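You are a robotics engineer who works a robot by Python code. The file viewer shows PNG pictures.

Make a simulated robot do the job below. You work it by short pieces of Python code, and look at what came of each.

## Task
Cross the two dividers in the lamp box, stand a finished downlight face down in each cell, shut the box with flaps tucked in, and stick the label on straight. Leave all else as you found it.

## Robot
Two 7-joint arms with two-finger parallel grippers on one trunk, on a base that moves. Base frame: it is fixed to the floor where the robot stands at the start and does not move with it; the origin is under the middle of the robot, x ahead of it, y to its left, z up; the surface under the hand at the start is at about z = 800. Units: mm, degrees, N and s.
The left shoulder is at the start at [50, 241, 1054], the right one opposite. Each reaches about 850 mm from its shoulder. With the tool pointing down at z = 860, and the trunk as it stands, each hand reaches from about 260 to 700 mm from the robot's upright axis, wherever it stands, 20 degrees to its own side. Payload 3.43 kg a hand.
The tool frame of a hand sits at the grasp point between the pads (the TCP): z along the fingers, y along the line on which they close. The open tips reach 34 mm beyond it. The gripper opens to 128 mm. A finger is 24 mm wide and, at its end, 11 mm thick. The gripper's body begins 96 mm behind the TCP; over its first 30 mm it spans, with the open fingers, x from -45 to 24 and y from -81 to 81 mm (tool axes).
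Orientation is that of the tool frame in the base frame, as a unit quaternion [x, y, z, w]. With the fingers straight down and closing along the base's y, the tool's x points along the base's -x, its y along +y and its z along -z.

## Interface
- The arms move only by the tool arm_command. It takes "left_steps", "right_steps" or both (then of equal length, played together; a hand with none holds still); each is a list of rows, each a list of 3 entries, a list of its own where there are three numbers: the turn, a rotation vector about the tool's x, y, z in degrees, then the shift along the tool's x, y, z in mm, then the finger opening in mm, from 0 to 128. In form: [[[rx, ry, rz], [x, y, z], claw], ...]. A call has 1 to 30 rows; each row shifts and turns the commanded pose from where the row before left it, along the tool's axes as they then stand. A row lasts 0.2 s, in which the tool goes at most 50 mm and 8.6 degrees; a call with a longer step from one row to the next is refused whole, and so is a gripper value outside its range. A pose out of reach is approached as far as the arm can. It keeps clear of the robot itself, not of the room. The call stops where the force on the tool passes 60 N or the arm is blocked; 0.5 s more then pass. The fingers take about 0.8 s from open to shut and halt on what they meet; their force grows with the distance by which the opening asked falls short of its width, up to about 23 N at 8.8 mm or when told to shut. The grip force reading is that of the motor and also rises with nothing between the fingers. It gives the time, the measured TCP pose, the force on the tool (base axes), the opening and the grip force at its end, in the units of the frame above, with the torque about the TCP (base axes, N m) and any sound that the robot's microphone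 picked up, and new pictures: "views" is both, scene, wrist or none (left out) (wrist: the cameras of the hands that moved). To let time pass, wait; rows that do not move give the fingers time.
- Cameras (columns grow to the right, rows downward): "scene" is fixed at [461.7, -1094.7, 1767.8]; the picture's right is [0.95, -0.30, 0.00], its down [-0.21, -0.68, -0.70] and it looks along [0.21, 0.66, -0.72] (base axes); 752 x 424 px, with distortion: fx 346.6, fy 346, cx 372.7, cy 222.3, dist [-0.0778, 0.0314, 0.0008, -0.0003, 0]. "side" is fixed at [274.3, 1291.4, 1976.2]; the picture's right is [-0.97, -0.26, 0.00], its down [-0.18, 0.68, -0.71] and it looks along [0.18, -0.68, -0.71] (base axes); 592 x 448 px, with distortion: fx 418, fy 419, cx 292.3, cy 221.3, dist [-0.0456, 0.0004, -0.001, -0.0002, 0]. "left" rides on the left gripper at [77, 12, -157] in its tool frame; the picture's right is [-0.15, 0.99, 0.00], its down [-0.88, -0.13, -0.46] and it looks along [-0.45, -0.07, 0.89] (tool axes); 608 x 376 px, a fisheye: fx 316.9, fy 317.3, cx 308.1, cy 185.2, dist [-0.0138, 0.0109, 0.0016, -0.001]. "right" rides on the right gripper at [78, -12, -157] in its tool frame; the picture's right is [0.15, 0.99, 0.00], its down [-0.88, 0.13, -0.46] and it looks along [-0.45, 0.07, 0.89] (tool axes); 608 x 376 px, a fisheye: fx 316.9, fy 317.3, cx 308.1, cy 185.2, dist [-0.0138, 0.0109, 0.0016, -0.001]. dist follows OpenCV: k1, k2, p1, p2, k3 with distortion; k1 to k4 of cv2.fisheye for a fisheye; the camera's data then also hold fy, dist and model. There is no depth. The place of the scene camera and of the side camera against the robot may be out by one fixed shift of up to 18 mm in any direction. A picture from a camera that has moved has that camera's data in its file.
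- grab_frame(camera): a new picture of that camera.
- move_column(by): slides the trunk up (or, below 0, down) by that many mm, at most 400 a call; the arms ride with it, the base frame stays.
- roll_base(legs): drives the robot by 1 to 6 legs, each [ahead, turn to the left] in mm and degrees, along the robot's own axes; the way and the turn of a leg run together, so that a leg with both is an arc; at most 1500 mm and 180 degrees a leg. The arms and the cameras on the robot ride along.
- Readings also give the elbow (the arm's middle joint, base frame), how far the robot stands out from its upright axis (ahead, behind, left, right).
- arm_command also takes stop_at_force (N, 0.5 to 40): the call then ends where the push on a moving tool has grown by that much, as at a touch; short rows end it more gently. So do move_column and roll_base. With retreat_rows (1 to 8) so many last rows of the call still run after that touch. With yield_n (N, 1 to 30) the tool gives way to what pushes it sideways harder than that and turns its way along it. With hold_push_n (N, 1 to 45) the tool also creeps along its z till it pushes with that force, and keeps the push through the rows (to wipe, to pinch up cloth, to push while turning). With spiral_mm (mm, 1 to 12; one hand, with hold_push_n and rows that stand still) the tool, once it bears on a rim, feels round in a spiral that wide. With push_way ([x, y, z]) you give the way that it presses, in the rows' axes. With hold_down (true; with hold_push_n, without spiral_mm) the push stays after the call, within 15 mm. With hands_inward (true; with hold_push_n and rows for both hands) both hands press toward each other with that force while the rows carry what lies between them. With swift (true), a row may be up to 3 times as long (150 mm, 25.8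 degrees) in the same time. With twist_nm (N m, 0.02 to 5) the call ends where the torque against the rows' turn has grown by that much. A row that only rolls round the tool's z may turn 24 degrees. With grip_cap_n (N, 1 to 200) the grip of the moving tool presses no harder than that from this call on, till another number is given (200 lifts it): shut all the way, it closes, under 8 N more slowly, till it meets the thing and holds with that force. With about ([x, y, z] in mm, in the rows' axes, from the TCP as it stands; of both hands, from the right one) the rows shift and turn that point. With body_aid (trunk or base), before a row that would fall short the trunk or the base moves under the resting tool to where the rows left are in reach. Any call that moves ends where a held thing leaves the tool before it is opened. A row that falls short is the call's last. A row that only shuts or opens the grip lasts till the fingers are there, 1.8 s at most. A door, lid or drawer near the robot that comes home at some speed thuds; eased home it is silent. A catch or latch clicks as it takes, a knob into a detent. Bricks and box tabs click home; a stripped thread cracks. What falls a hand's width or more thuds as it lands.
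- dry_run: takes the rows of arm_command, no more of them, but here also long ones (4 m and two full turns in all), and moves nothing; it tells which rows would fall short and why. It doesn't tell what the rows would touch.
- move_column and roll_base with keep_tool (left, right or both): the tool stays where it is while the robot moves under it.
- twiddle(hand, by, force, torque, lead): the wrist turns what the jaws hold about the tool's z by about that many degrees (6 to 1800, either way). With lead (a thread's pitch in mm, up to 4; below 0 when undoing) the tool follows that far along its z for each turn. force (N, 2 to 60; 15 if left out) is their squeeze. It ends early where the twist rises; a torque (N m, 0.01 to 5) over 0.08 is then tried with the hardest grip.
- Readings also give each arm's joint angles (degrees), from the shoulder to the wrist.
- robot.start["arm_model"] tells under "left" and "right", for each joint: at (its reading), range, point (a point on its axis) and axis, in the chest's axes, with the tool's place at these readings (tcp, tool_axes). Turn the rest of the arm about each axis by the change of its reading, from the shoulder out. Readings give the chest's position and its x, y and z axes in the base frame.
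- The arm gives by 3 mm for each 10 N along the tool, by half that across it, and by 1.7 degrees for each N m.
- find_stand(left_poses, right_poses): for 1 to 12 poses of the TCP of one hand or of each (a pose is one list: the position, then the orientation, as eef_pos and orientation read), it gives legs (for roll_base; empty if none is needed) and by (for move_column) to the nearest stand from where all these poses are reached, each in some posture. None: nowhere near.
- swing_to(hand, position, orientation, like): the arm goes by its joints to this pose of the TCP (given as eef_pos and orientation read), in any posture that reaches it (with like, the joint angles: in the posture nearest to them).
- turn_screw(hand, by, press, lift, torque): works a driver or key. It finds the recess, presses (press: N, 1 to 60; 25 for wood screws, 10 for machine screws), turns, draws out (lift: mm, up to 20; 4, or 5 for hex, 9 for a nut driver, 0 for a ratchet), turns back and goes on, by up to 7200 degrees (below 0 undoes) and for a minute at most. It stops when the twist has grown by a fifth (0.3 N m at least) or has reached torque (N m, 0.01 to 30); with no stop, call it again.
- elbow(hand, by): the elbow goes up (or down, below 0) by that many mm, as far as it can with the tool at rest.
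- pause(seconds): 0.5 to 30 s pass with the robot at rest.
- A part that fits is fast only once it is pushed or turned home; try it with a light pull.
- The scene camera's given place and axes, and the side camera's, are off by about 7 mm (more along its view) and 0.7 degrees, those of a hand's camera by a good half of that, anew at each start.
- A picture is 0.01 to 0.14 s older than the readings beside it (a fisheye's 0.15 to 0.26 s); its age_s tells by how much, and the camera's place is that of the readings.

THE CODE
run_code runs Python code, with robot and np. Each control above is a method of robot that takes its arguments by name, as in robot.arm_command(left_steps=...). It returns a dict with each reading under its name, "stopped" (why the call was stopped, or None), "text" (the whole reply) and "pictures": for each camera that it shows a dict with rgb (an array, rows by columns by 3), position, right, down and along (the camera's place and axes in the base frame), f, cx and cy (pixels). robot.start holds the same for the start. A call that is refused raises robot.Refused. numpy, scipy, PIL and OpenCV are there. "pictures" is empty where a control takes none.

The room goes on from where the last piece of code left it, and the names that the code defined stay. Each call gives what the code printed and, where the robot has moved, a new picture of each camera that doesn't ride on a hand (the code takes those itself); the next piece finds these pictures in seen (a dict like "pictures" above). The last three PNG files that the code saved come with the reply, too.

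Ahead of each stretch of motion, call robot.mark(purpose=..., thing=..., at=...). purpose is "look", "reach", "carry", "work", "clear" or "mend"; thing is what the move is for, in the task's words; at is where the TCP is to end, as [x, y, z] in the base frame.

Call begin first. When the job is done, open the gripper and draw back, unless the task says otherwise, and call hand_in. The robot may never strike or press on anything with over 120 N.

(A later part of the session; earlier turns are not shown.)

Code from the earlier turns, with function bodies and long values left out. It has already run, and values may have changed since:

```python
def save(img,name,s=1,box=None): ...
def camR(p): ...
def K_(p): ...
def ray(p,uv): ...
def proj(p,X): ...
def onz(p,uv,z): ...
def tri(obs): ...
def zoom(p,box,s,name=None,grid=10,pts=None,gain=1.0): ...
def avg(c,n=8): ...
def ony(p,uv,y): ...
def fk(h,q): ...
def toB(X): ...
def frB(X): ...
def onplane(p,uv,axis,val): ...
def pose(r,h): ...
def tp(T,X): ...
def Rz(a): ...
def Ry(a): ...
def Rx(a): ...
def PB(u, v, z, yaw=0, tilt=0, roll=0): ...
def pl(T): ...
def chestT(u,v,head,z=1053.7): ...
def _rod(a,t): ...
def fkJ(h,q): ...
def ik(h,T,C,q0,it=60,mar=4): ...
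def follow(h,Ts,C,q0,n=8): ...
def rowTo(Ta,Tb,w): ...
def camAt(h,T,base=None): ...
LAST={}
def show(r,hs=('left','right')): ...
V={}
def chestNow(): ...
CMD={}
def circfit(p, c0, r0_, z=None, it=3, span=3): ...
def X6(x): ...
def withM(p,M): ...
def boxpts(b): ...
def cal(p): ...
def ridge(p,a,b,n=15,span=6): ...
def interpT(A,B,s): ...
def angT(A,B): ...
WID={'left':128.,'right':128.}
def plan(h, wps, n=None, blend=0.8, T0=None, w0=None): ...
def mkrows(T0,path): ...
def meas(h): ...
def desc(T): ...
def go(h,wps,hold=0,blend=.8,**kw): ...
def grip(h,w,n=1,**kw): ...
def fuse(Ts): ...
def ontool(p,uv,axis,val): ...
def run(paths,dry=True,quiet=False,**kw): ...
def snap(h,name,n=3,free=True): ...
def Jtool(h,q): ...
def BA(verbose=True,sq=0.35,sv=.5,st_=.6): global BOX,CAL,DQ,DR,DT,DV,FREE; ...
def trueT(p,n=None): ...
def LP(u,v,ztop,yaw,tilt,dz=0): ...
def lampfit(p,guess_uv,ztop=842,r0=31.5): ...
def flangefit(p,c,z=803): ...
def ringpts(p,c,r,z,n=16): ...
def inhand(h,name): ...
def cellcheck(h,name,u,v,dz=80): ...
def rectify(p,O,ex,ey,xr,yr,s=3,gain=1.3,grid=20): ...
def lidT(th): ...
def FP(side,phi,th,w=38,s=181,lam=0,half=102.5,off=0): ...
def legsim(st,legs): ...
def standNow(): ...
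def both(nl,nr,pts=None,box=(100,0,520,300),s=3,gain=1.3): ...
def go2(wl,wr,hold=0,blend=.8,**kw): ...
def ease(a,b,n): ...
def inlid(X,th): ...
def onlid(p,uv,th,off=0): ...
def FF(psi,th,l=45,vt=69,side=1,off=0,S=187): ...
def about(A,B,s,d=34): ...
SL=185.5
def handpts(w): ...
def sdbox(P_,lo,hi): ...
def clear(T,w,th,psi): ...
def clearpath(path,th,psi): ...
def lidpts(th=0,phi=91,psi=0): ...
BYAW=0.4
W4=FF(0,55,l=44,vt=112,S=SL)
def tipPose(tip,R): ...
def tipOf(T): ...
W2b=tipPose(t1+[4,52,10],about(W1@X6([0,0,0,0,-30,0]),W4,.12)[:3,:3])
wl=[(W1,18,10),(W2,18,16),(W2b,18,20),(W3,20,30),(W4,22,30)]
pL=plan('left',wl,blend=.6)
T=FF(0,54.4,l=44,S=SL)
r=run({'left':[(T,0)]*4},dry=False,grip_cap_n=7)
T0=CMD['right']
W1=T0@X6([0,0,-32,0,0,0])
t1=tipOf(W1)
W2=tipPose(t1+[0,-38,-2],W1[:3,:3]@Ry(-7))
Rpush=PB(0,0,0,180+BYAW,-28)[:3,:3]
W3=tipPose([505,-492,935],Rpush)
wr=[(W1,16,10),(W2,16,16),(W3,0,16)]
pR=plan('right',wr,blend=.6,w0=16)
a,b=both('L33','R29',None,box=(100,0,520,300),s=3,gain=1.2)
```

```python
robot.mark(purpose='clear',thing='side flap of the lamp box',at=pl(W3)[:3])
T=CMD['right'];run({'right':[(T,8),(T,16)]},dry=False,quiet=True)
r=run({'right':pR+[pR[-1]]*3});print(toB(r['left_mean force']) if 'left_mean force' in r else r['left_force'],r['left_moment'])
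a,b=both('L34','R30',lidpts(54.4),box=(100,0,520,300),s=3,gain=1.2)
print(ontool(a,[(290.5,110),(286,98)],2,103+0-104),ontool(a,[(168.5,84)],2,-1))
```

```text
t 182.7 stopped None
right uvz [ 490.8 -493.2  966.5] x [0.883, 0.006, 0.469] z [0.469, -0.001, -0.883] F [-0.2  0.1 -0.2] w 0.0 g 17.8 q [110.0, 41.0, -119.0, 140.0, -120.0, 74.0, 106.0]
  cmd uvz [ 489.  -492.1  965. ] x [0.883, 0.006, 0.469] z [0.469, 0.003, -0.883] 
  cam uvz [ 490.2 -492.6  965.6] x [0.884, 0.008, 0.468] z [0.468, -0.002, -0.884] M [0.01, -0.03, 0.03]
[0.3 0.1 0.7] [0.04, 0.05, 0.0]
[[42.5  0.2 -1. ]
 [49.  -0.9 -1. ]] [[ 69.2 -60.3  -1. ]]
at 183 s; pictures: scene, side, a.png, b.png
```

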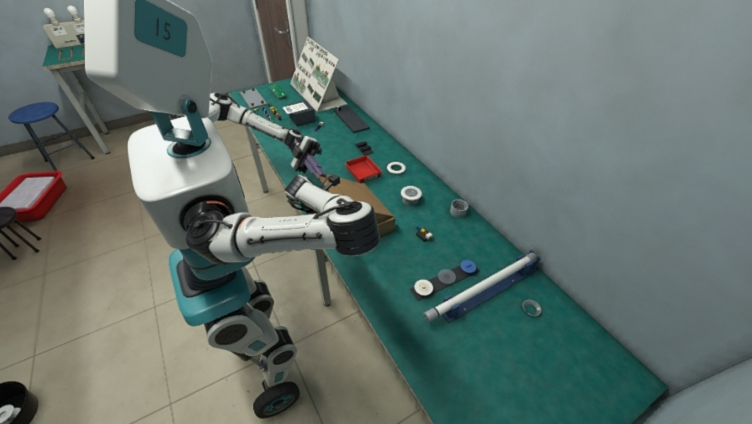

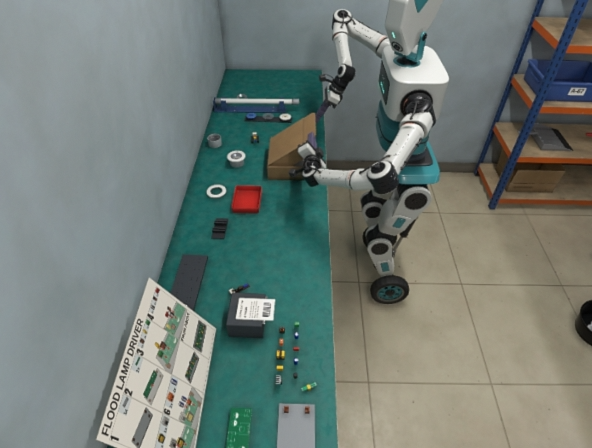

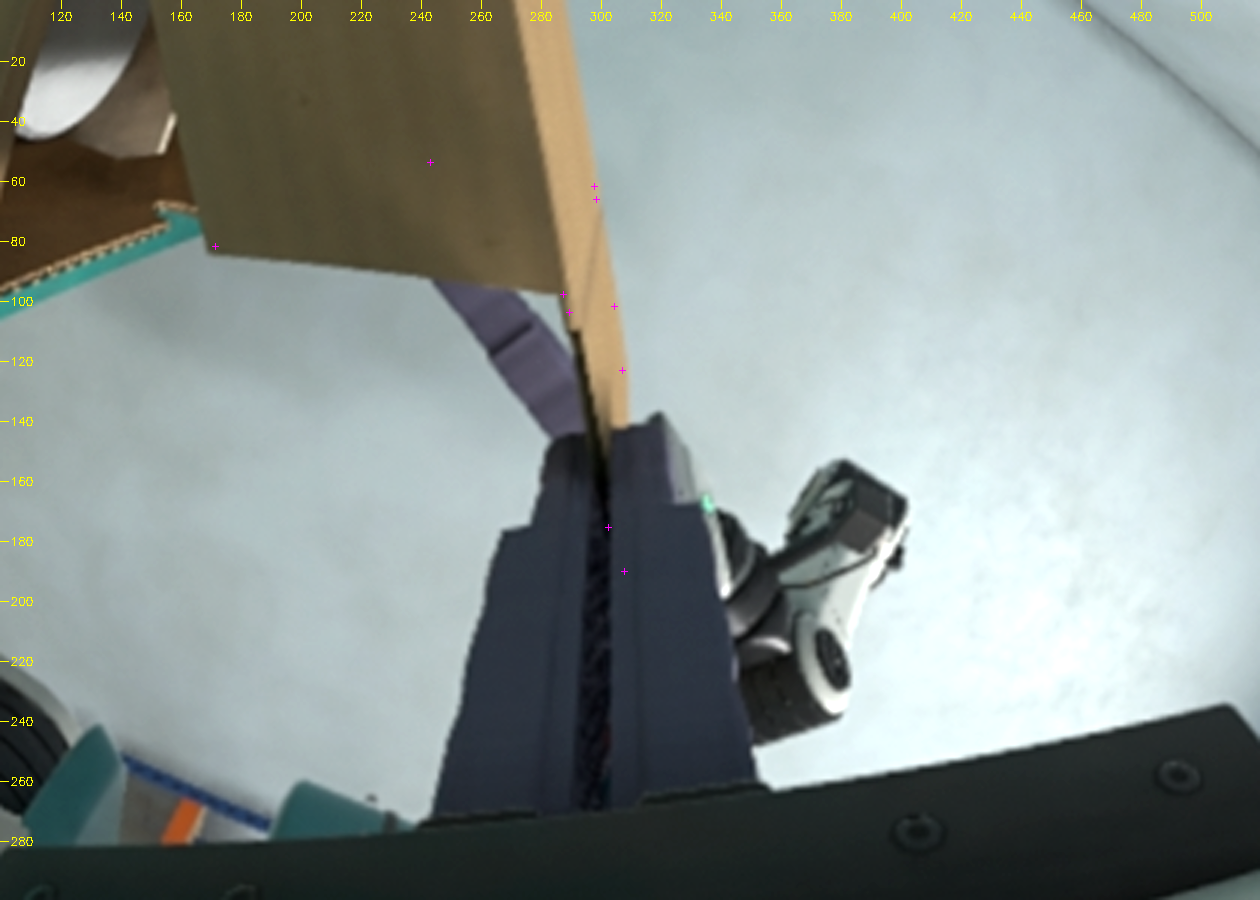

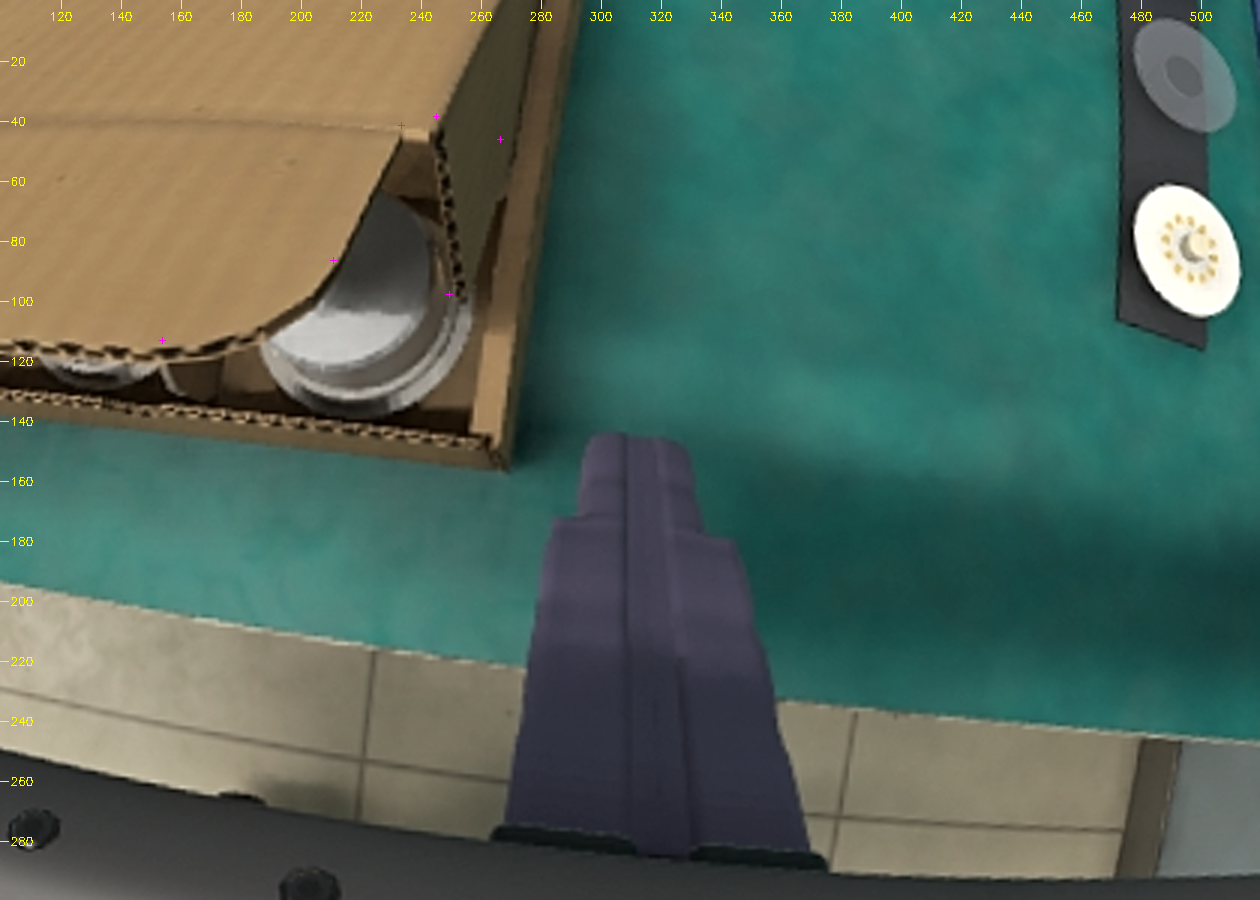

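```python
SL=186.6;LL=42.9
robot.mark(purpose='work',thing='fold the front flap of the lamp box',at=pl(FF(92,66,l=LL,S=SL))[:3])
ps_=ease(0,92,18);ths=54.4+(66-54.4)*np.linspace(0,1,19)[1:]**2
path=[(FF(p_,t_,l=LL,S=SL),0) for p_,t_ in zip(ps_,ths)]
print(clear(path[-1][0],2.3,66,92))
r=run({'left':path+[path[-1]]*3},stop_at_force=10);print(toB(r.get('left_mean force',r['left_force'])))
a,b=both('L35','R31',np.vstack([lidpts(66,90,92)]),box=(60,0,480,300),s=3,gain=1.3)
```

```text
{'lid': np.float64(28.939697921603283), 'front': np.float64(-0.35000000000007203), 'side': np.float64(2.55289340718042), 'box': np.float64(20.00825101502096), 'table': np.float64(35.054462714834926)}
t 187.8 stopped None
left uvz [ 521.9 -240.   909.5] x [0.372, 0.0, 0.928] z [0.001, -1.0, -0.0] F [-3.7 -0.   2. ] w 2.4 g 6.2 q [40.0, 49.0, -73.0, 80.0, -13.0, 62.0, -98.0]
  cmd uvz [ 524.  -240.3  908.1] x [0.375, 0.003, 0.927] z [0.007, -1.0, 0.0] 
  cam uvz [ 523.2 -241.2  909.3] x [0.371, -0.001, 0.929] z [-0.0, -1.0, -0.001] M [0.0, 0.04, 0.05]
[-3.3  0.5  1.9]
at 188 s; pictures: scene, side, a.png, b.png
```

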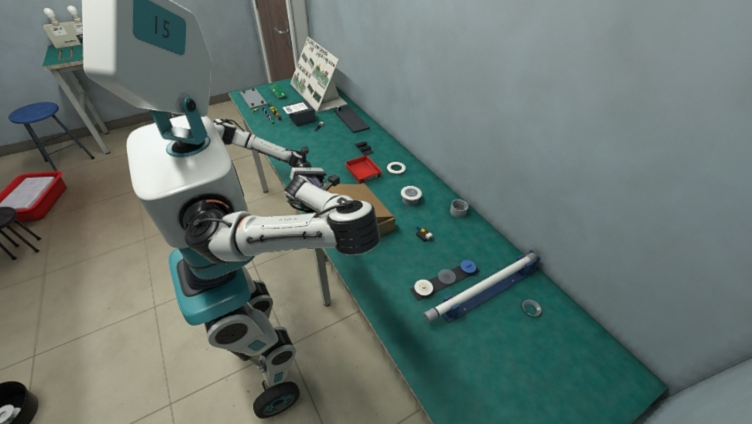

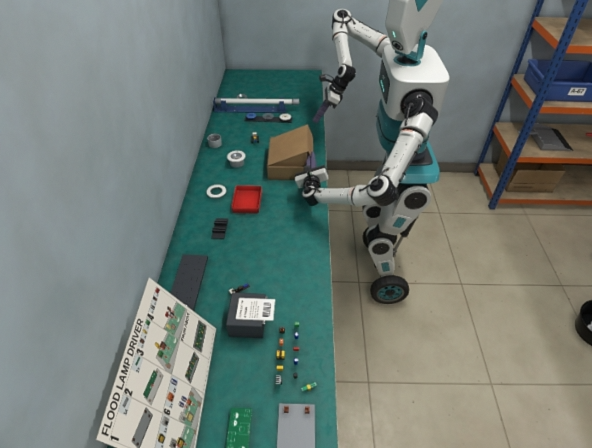

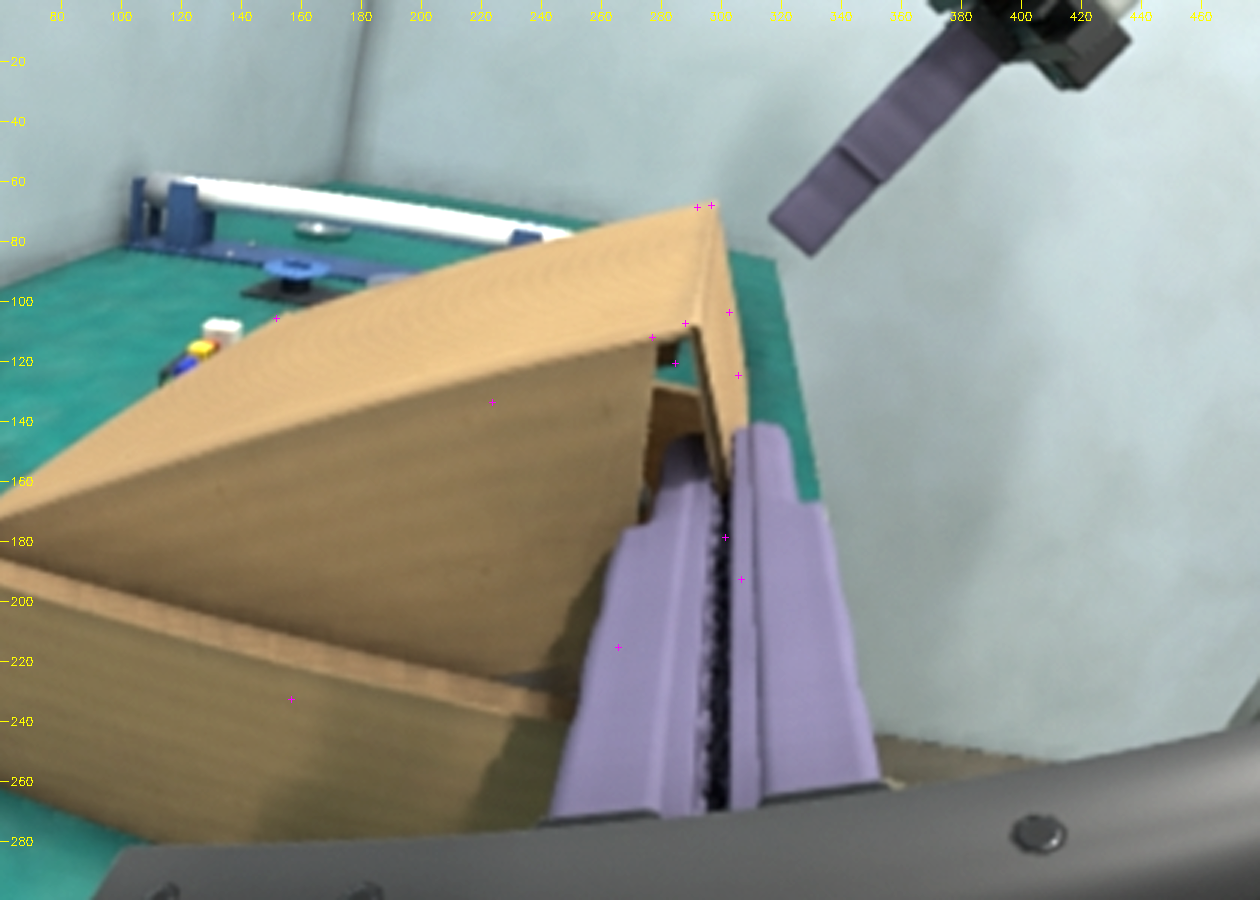

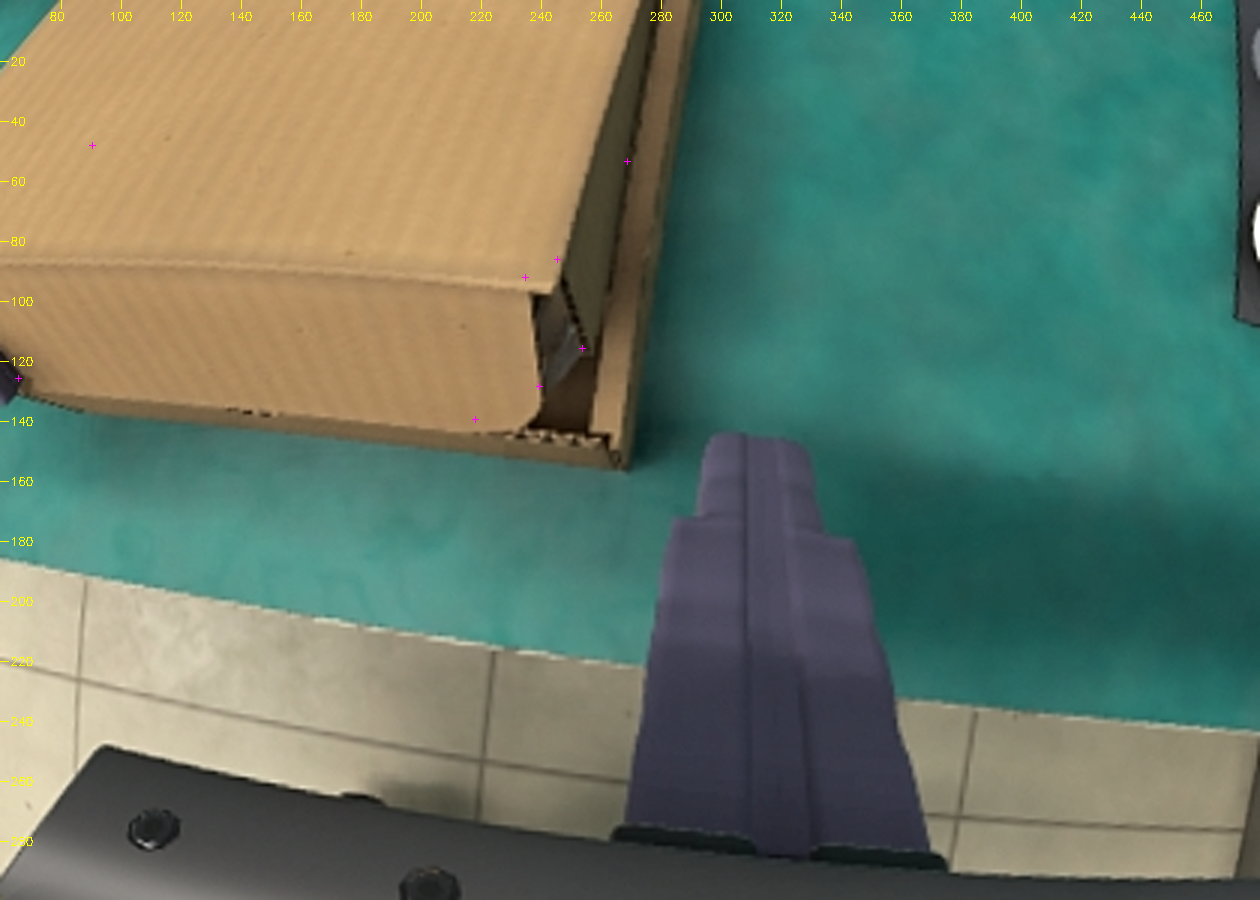

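```python
a=cal('L35');b=cal('R31')
print('front wall top R corner',toB(onz(b,[(262,147.5),(230,145)],870)))
print('flap root R',inlid(tri([(b,(237,97)),(a,(298,68))])[0],66))
def flapPt(psi,th,l,v,off=1.5,S=None):
    g=np.radians(psi);f=np.array([-np.sin(g),0,np.cos(g)]);n=np.array([np.cos(g),0,np.sin(g)])
    return tp(lidT(th),np.array([0,v,SL if S is None else S])+l*f+off*n)[0]
def pushPose(X):
    T=np.eye(4);T[:3,:3]=Rpush;T[:3,3]=X-Rpush@np.array([12,0,34.]);return T
TLm=V['L35']['Tc'];face=tp(TLm,[[13,1.3,34]])[0];print('face by hand',toB(face),toB(flapPt(92,66,30,69)),desc(TLm))
P1=pushPose(flapPt(92,66,30,-35,off=16));P2=pushPose(flapPt(92,66,30,-35,off=3.6))
P0=pushPose(flapPt(92,66,26,-110,off=22))
pR=plan('right',[(P0,0,22),(P1,0,22),(P2,0,7)],blend=.7);print(len(pR),clearpath(pR,66,92))
robot.mark(purpose='reach',thing='front flap of the lamp box',at=pl(P2)[:3])
r=run({'right':pR+[pR[-1]]*2});print(toB(r['right_mean force']))
a,b=both('L36','R32',None,box=(160,30,420,230),s=5,gain=1.3)
```

```text
front wall top R corner [[ 518.6 -455.2  870. ]
 [ 517.3 -427.7  870. ]]
flap root R [[ -1.  -98.9 188.6]]
face by hand [ 526.8 -274.5  921.5] [ 527.7 -274.3  920.6] uvz [ 523.1 -240.5  909. ] x [0.372, 0.001, 0.928] z [0.002, -1.0, -0.0]
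9 {'lid': (np.float64(24.3), 8), 'front': (np.float64(2.1), 8), 'side': (np.float64(32.4), 3), 'box': (np.float64(42.3), 8), 'table': (np.float64(109.2), 8)}
t 190.0 stopped None
right uvz [ 501.  -377.9  946.5] x [0.883, 0.004, 0.469] z [0.469, -0.001, -0.883] F [-0.  -0.5 -0.4] w 0.0 g 18.2 q [102.0, 16.0, -113.0, 125.0, -119.0, 78.0, 116.0]
  cmd uvz [ 499.9 -378.5  945.8] x [0.883, 0.006, 0.469] z [0.469, 0.003, -0.883] 
  cam uvz [ 499.3 -379.1  945.3] x [0.883, 0.004, 0.468] z [0.469, -0.003, -0.883] M [-0.02, 0.02, 0.0]
[-0.5  0.6  0. ]
at 190 s; pictures: scene, side, a.png, b.png
```

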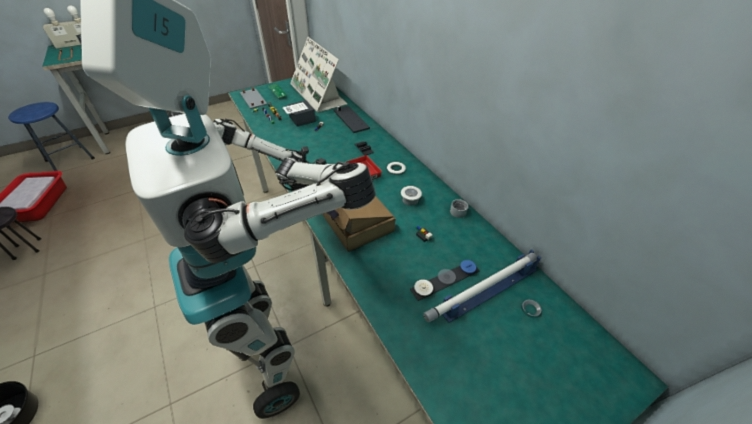

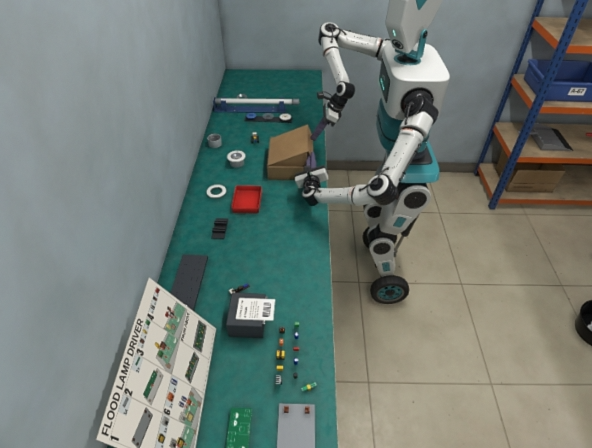

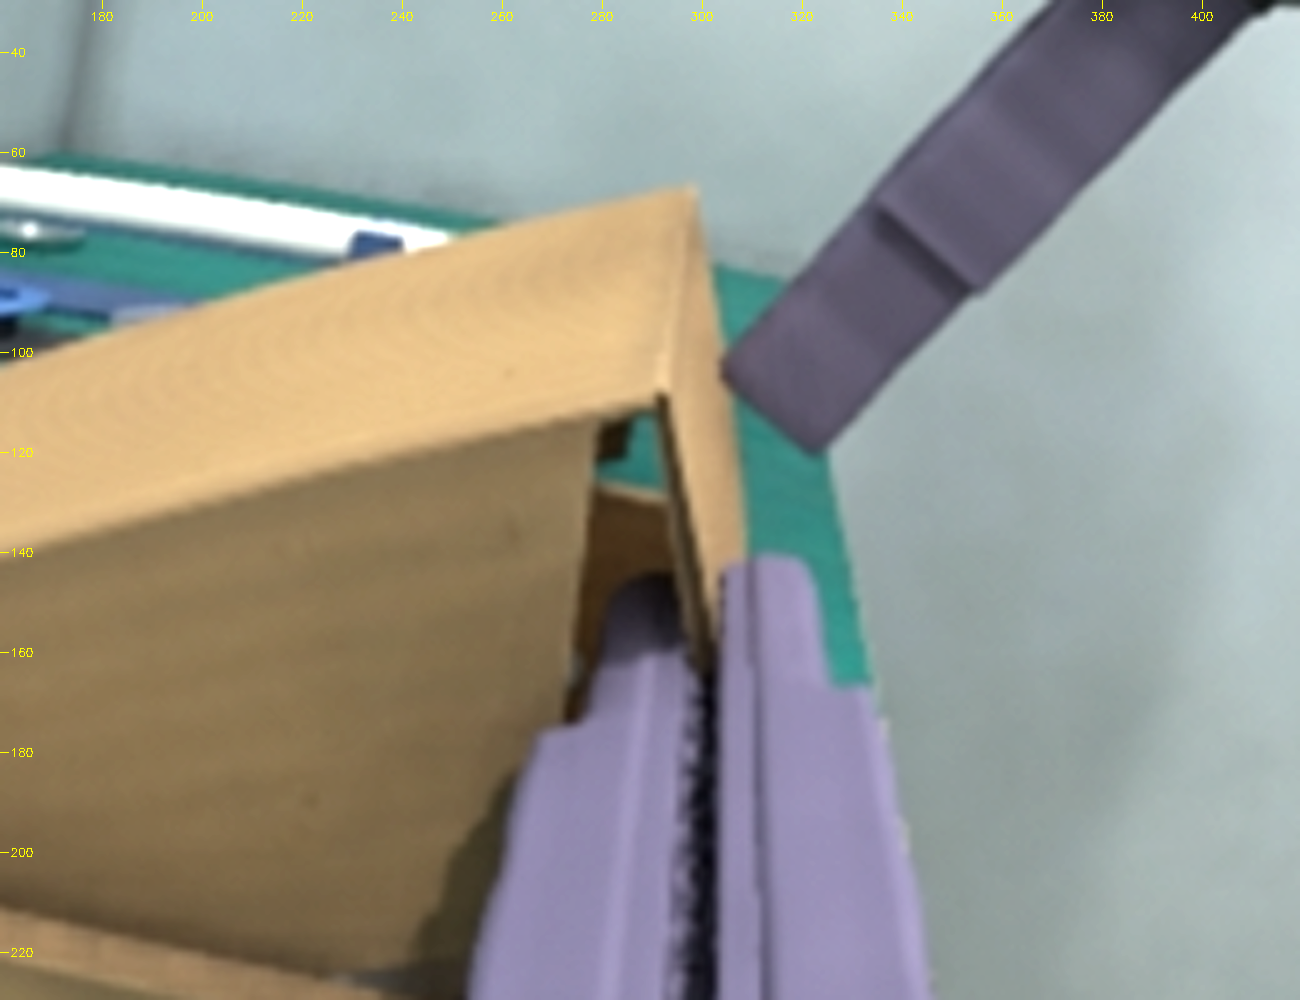

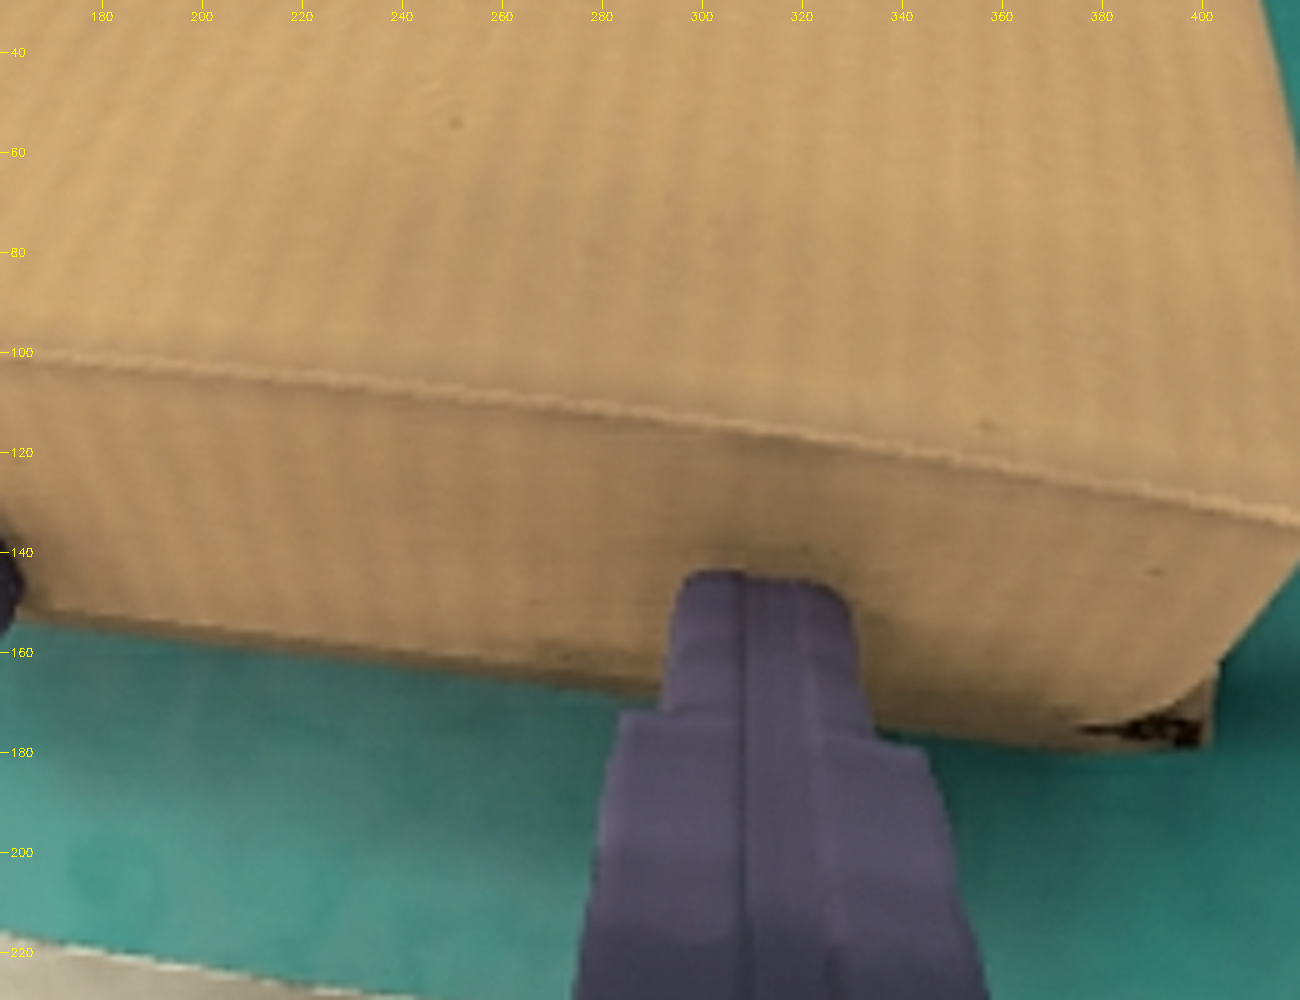

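```python
SL=188.;LL=42.9
T0=CMD['left'];Ta=T0@X6([0,3.0,0,0,0,0]);print(desc(T0),desc(Ta))
robot.mark(purpose='clear',thing='front flap of the lamp box',at=pl(Ta@X6([0,0,-44,0,0,0]))[:3])
r=run({'left':[(interpT(T0,Ta,.5),5),(Ta,9),(Ta,9),(Ta,9),(Ta,9)]},dry=False);print(toB(r['right_mean force']),toB(r['left_mean force']))
a,b=both('L37','R33',None,box=(160,30,420,230),s=5,gain=1.3)
```

```text
uvz [ 524.  -240.3  908.1] x [0.375, 0.003, 0.927] z [0.007, -1.0, 0.0] uvz [ 521.3 -240.3  909.2] x [0.375, 0.003, 0.927] z [0.007, -1.0, 0.0]
t 191.1 stopped None
left uvz [ 521.7 -242.3  910.4] x [0.372, -0.002, 0.928] z [0.002, -1.0, -0.003] F [ 0.3 -0.9 -0.1] w 9.2 g 0.1 q [40.0, 49.0, -72.0, 80.0, -14.0, 62.0, -98.0]
  cmd uvz [ 521.3 -240.3  909.2] x [0.375, 0.003, 0.927] z [0.007, -1.0, 0.0] 
  cam uvz [ 522.2 -240.6  910.1] x [0.37, -0.003, 0.929] z [0.0, -1.0, -0.003] M [0.0, -0.04, 0.03]
[-3.8 -0.8  1.4] [-0.2 -0.4  0.1]
at 191 s; pictures: scene, side, a.png, b.png
```

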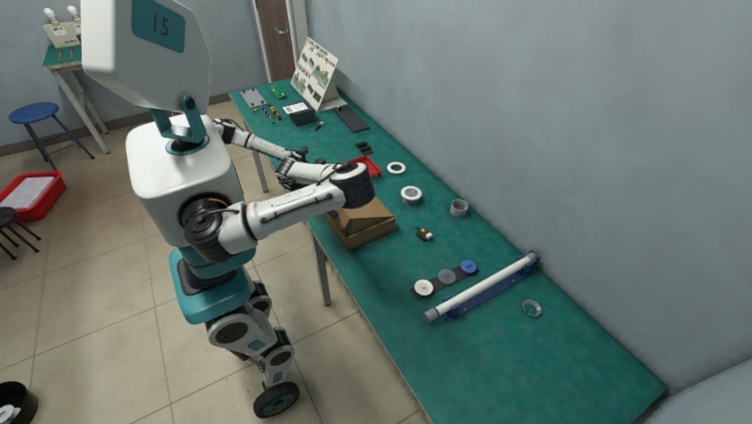

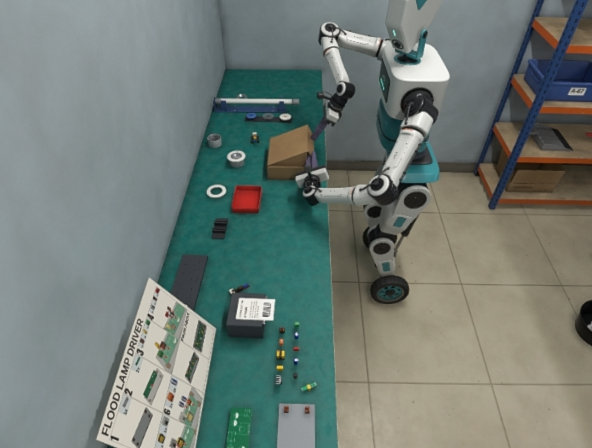

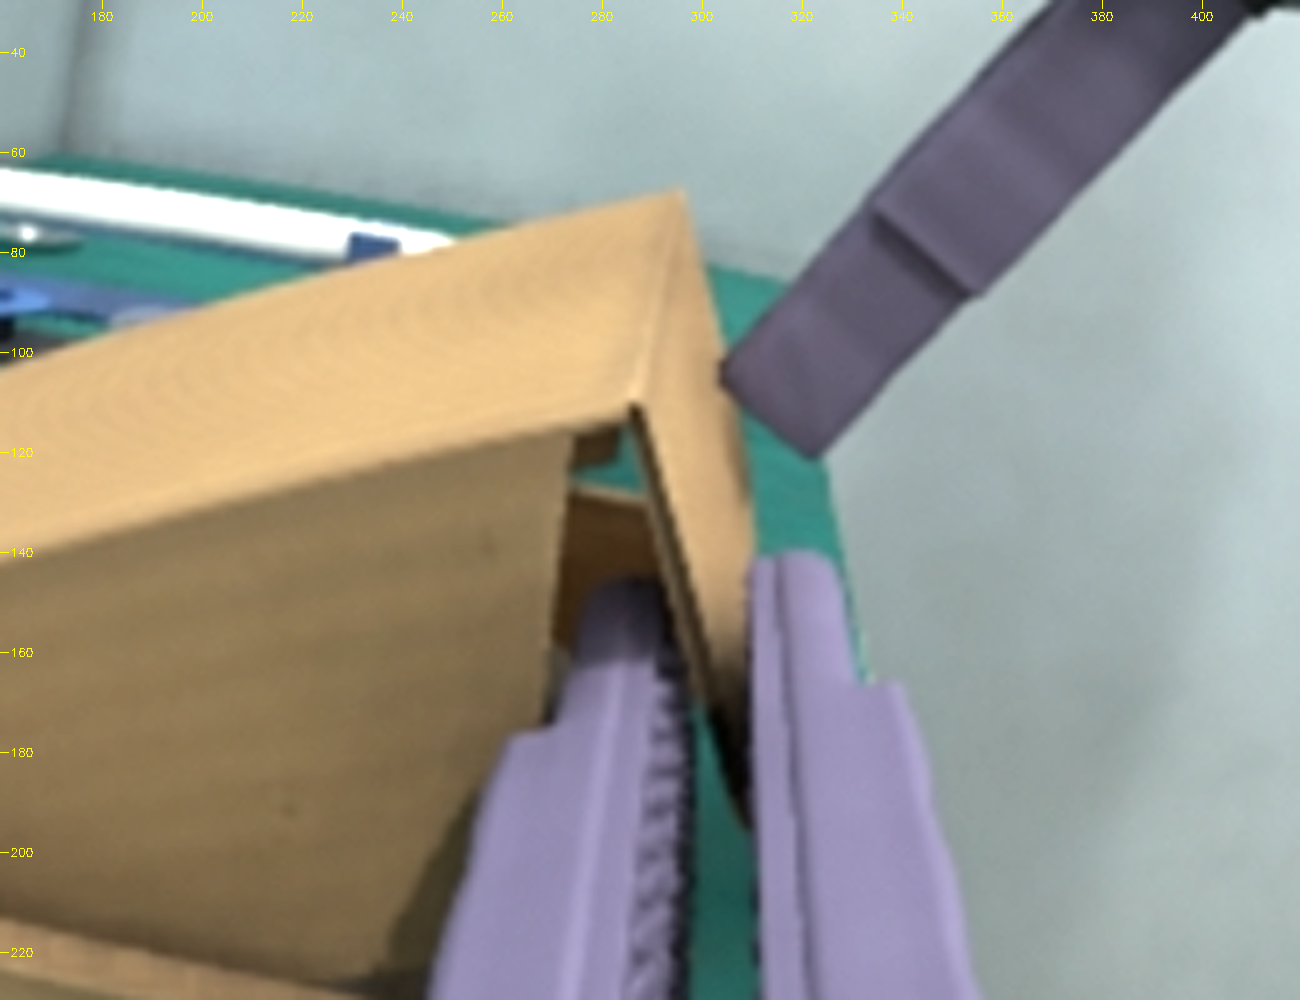

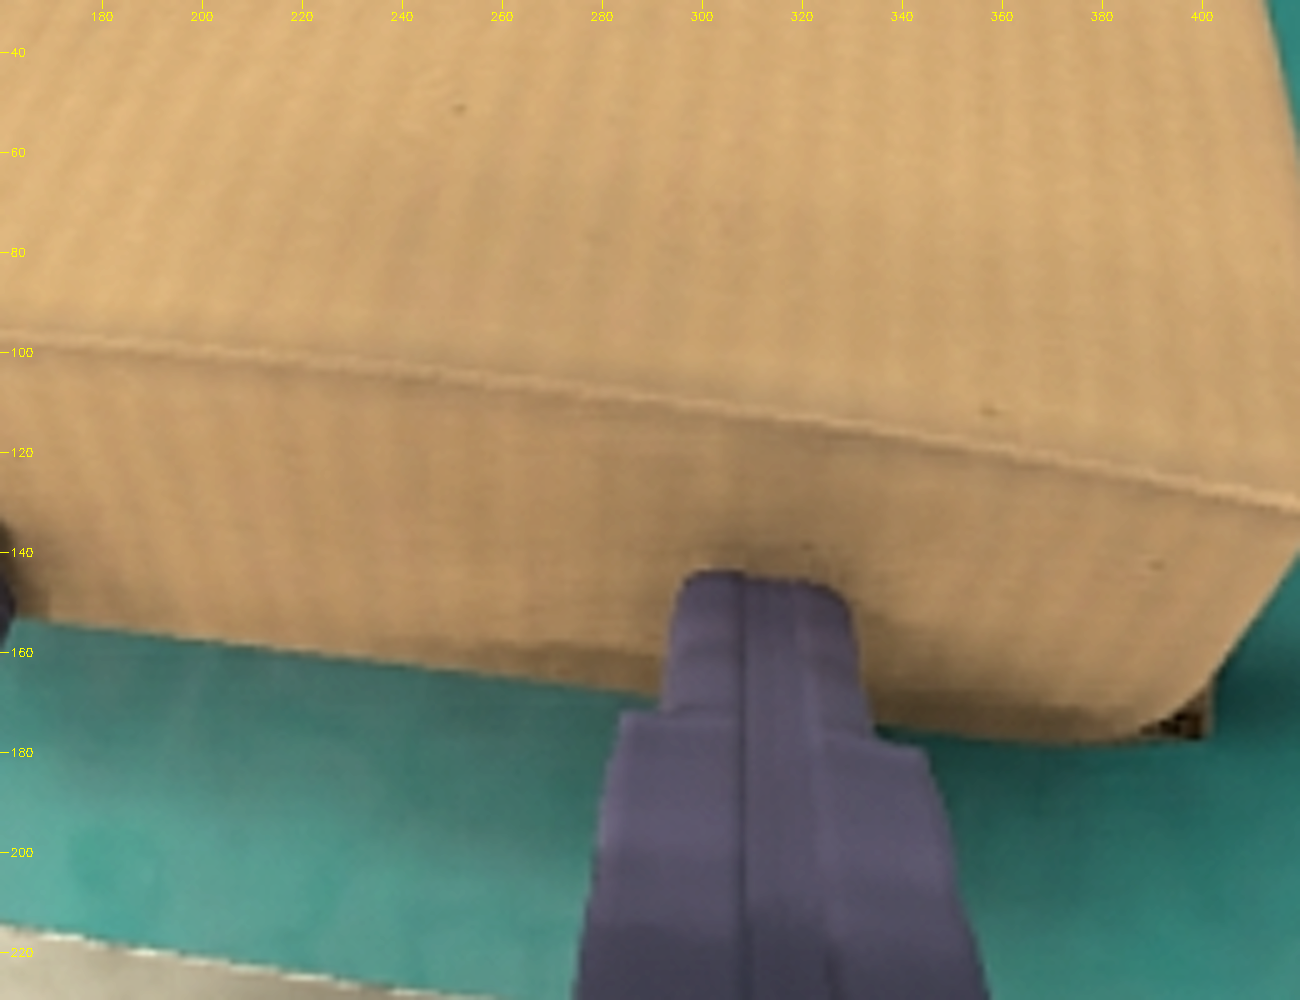

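```python
a=cal('L37');b=cal('R33');b0=cal('R32');a0=cal('L36')
print('FR corner before/after',toB(onz(b0,[(400,179.5)],870)),toB(onz(b,[(400.5,177.5)],870)))
for q,uv in((a0,(291.5,108.5)),(a,(286.3,110.5))): print('lid corner L',onplane(q,[uv],1,-239.5))
HIN=np.array([713.3,-342.3,872.])
T=FF(92,66.3,l=43.3,S=SL);print(desc(T))
robot.mark(purpose='work',thing='front flap of the lamp box',at=pl(T)[:3])
r=run({'left':[(interpT(CMD['left'],T,.6),5),(T,0),(T,0),(T,0),(T,0)]},dry=False,grip_cap_n=7);print(toB(r['right_mean force']),toB(r['left_mean force']))
Pa=pushPose(flapPt(92,66.3,32,-35,off=6));Pb=pushPose(flapPt(92,66.3,49,-35,off=5));Pc=pushPose(flapPt(92,66.3,49,-35,off=2.6))
r=go('right',[(Pa,0,4),(Pb,0,9),(Pc,0,2.5)],blend=.4,hold=3);print(toB(r['right_mean force']),toB(r['left_mean force']))
a,b=both('L38','R34',None,box=(160,30,420,230),s=5,gain=1.3)
```

```text
FR corner before/after [[ 516.7 -456.   870. ]] [[ 517.9 -456.6  870. ]]
lid corner L [[ 538.4 -239.5  949.1]]
lid corner L [[ 539.3 -239.5  948.9]]
uvz [ 524.4 -240.6  907.3] x [0.37, 0.003, 0.929] z [0.007, -1.0, 0.0]
t 192.4 stopped None
left uvz [ 522.4 -239.8  911.1] x [0.371, 0.002, 0.929] z [0.008, -1.0, -0.001] F [-2.5  0.1  2.1] w 2.0 g 12.0 q [40.0, 49.0, -72.0, 80.0, -14.0, 62.0, -98.0]
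  cmd uvz [ 524.4 -240.6  907.3] x [0.37, 0.003, 0.929] z [0.007, -1.0, 0.0] 
  cam uvz [ 524.7 -241.2  908.1] x [0.371, 0.0, 0.928] z [0.007, -1.0, -0.003] M [-0.01, 0.0, 0.01]
[-0.8  0.1  0.2] [-2.3  0.8  0.6]
t 194.1 stopped None
right uvz [ 495.  -378.1  929.1] x [0.883, 0.006, 0.469] z [0.469, -0.001, -0.883] F [-3.7 -0.5  2.6] w 0.0 g 17.9 q [99.0, 15.0, -115.0, 125.0, -122.0, 78.0, 118.0]
  cmd uvz [ 494.3 -378.8  927.4] x [0.883, 0.006, 0.469] z [0.469, 0.003, -0.883] 
  cam uvz [ 493.7 -379.8  926.5] x [0.884, 0.005, 0.468] z [0.468, -0.004, -0.884] M [-0.01, 0.02, 0.01]
[-3.3 -0.2  2.7] [-1.   0.1  0.2]
at 194 s; pictures: scene, side, a.png, b.png
```

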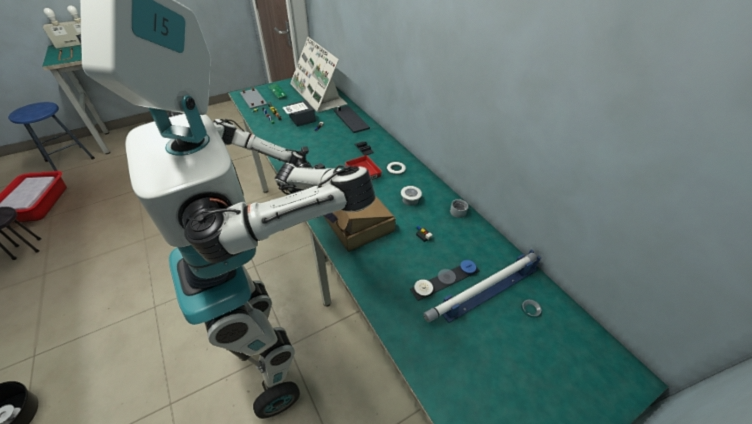

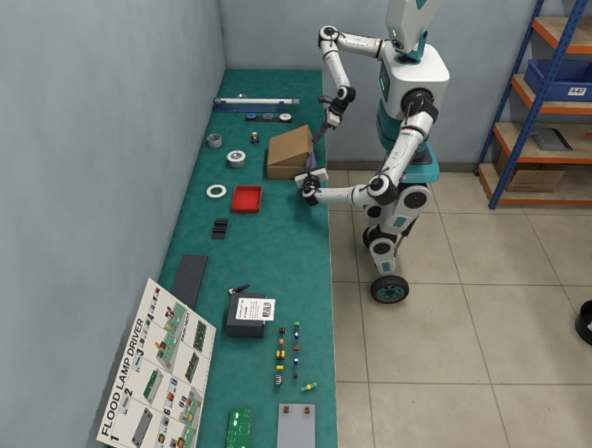

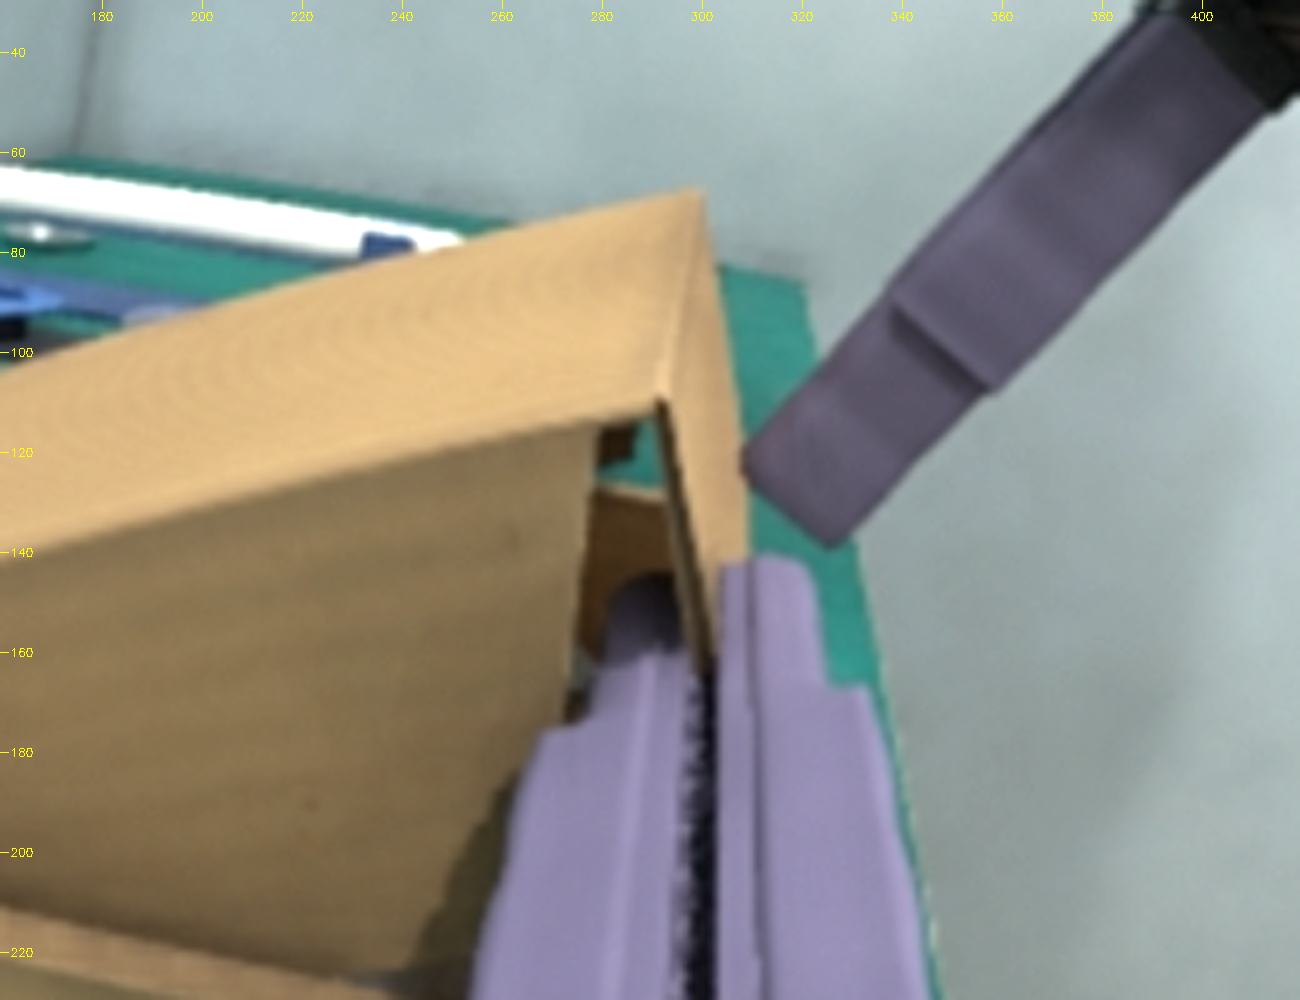

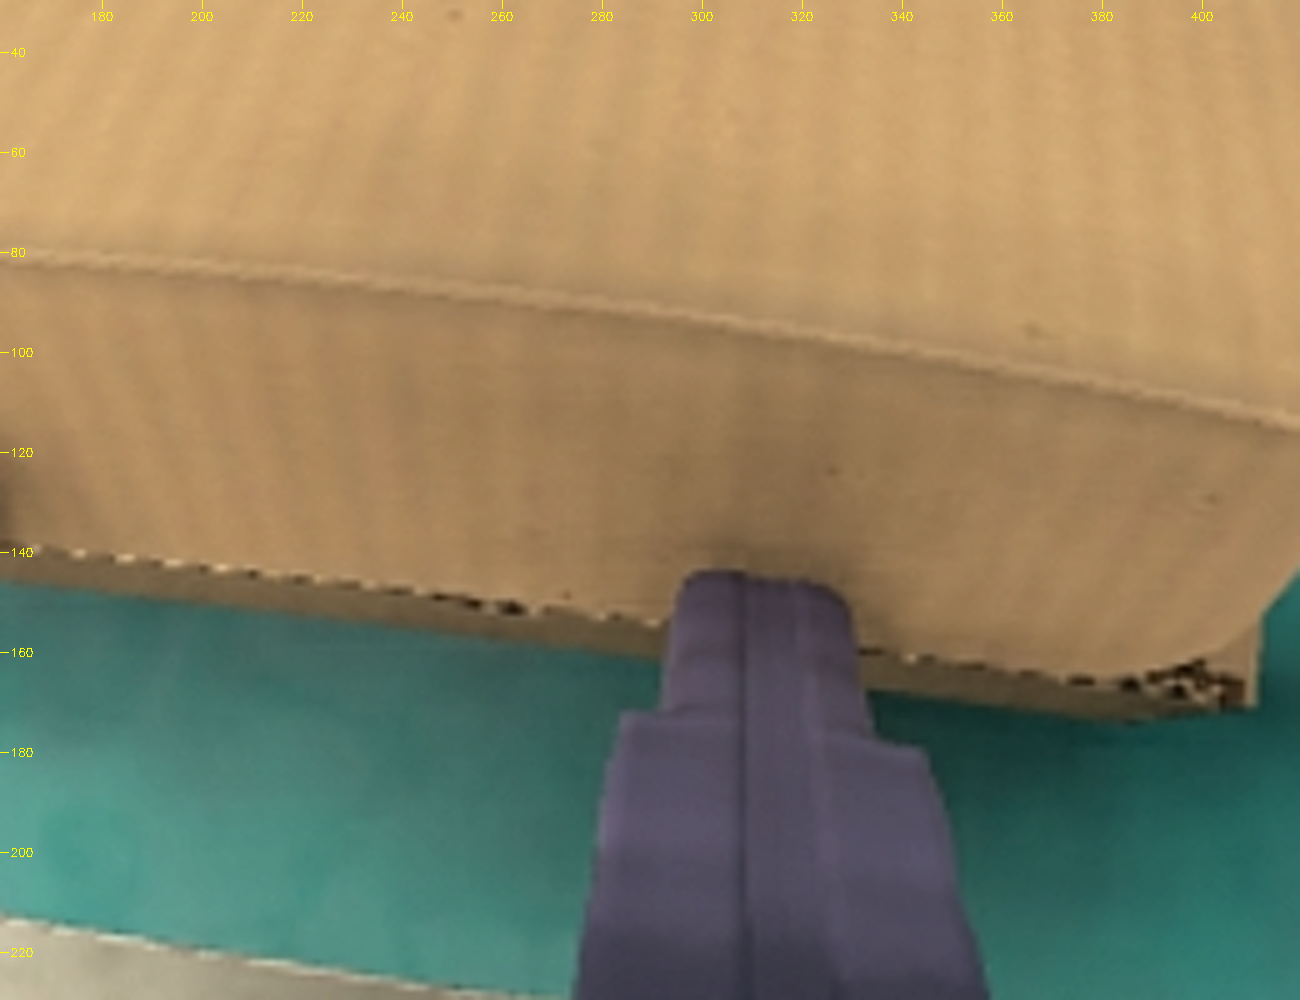

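```python
print(desc(CMD['left']),desc(CMD['right']),WID)
print(sorted(V.keys()))
```

```text
uvz [ 524.4 -240.6  907.3] x [0.37, 0.003, 0.929] z [0.007, -1.0, 0.0] uvz [ 494.3 -378.8  927.4] x [0.883, 0.006, 0.469] z [0.469, 0.003, -0.883] {'left': 0, 'right': 0}
['D0', 'D1', 'D2', 'D3', 'D4', 'D5', 'L0', 'L1', 'L10', 'L11', 'L12', 'L13', 'L14', 'L15', 'L16', 'L17', 'L18', 'L19', 'L2', 'L20', 'L21', 'L22', 'L23', 'L24', 'L25', 'L26', 'L27', 'L28', 'L29', 'L3', 'L30', 'L31', 'L32', 'L33', 'L34', 'L35', 'L36', 'L37', 'L38', 'L4', 'L5', 'L6', 'L7', 'L8', 'L9', 'R0', 'R1', 'R10', 'R11', 'R12', 'R13', 'R14', 'R15', 'R16', 'R17', 'R18', 'R19', 'R2', 'R20', 'R21', 'R22', 'R23', 'R24', 'R25', 'R26', 'R27', 'R28', 'R29', 'R3', 'R30', 'R31', 'R32', 'R33', 'R34', 'R4', 'R5', 'R6', 'R7', 'R8', 'R9', 'S0', 'S1', 'S2', 'S3', 'S4']
at 194 s; pictures: none, as the robot has not moved
```

```python
a,b=both('L39','R35',box=(0,0,608,376),s=2)
```

```text
at 194 s; pictures: a.png, b.png
```

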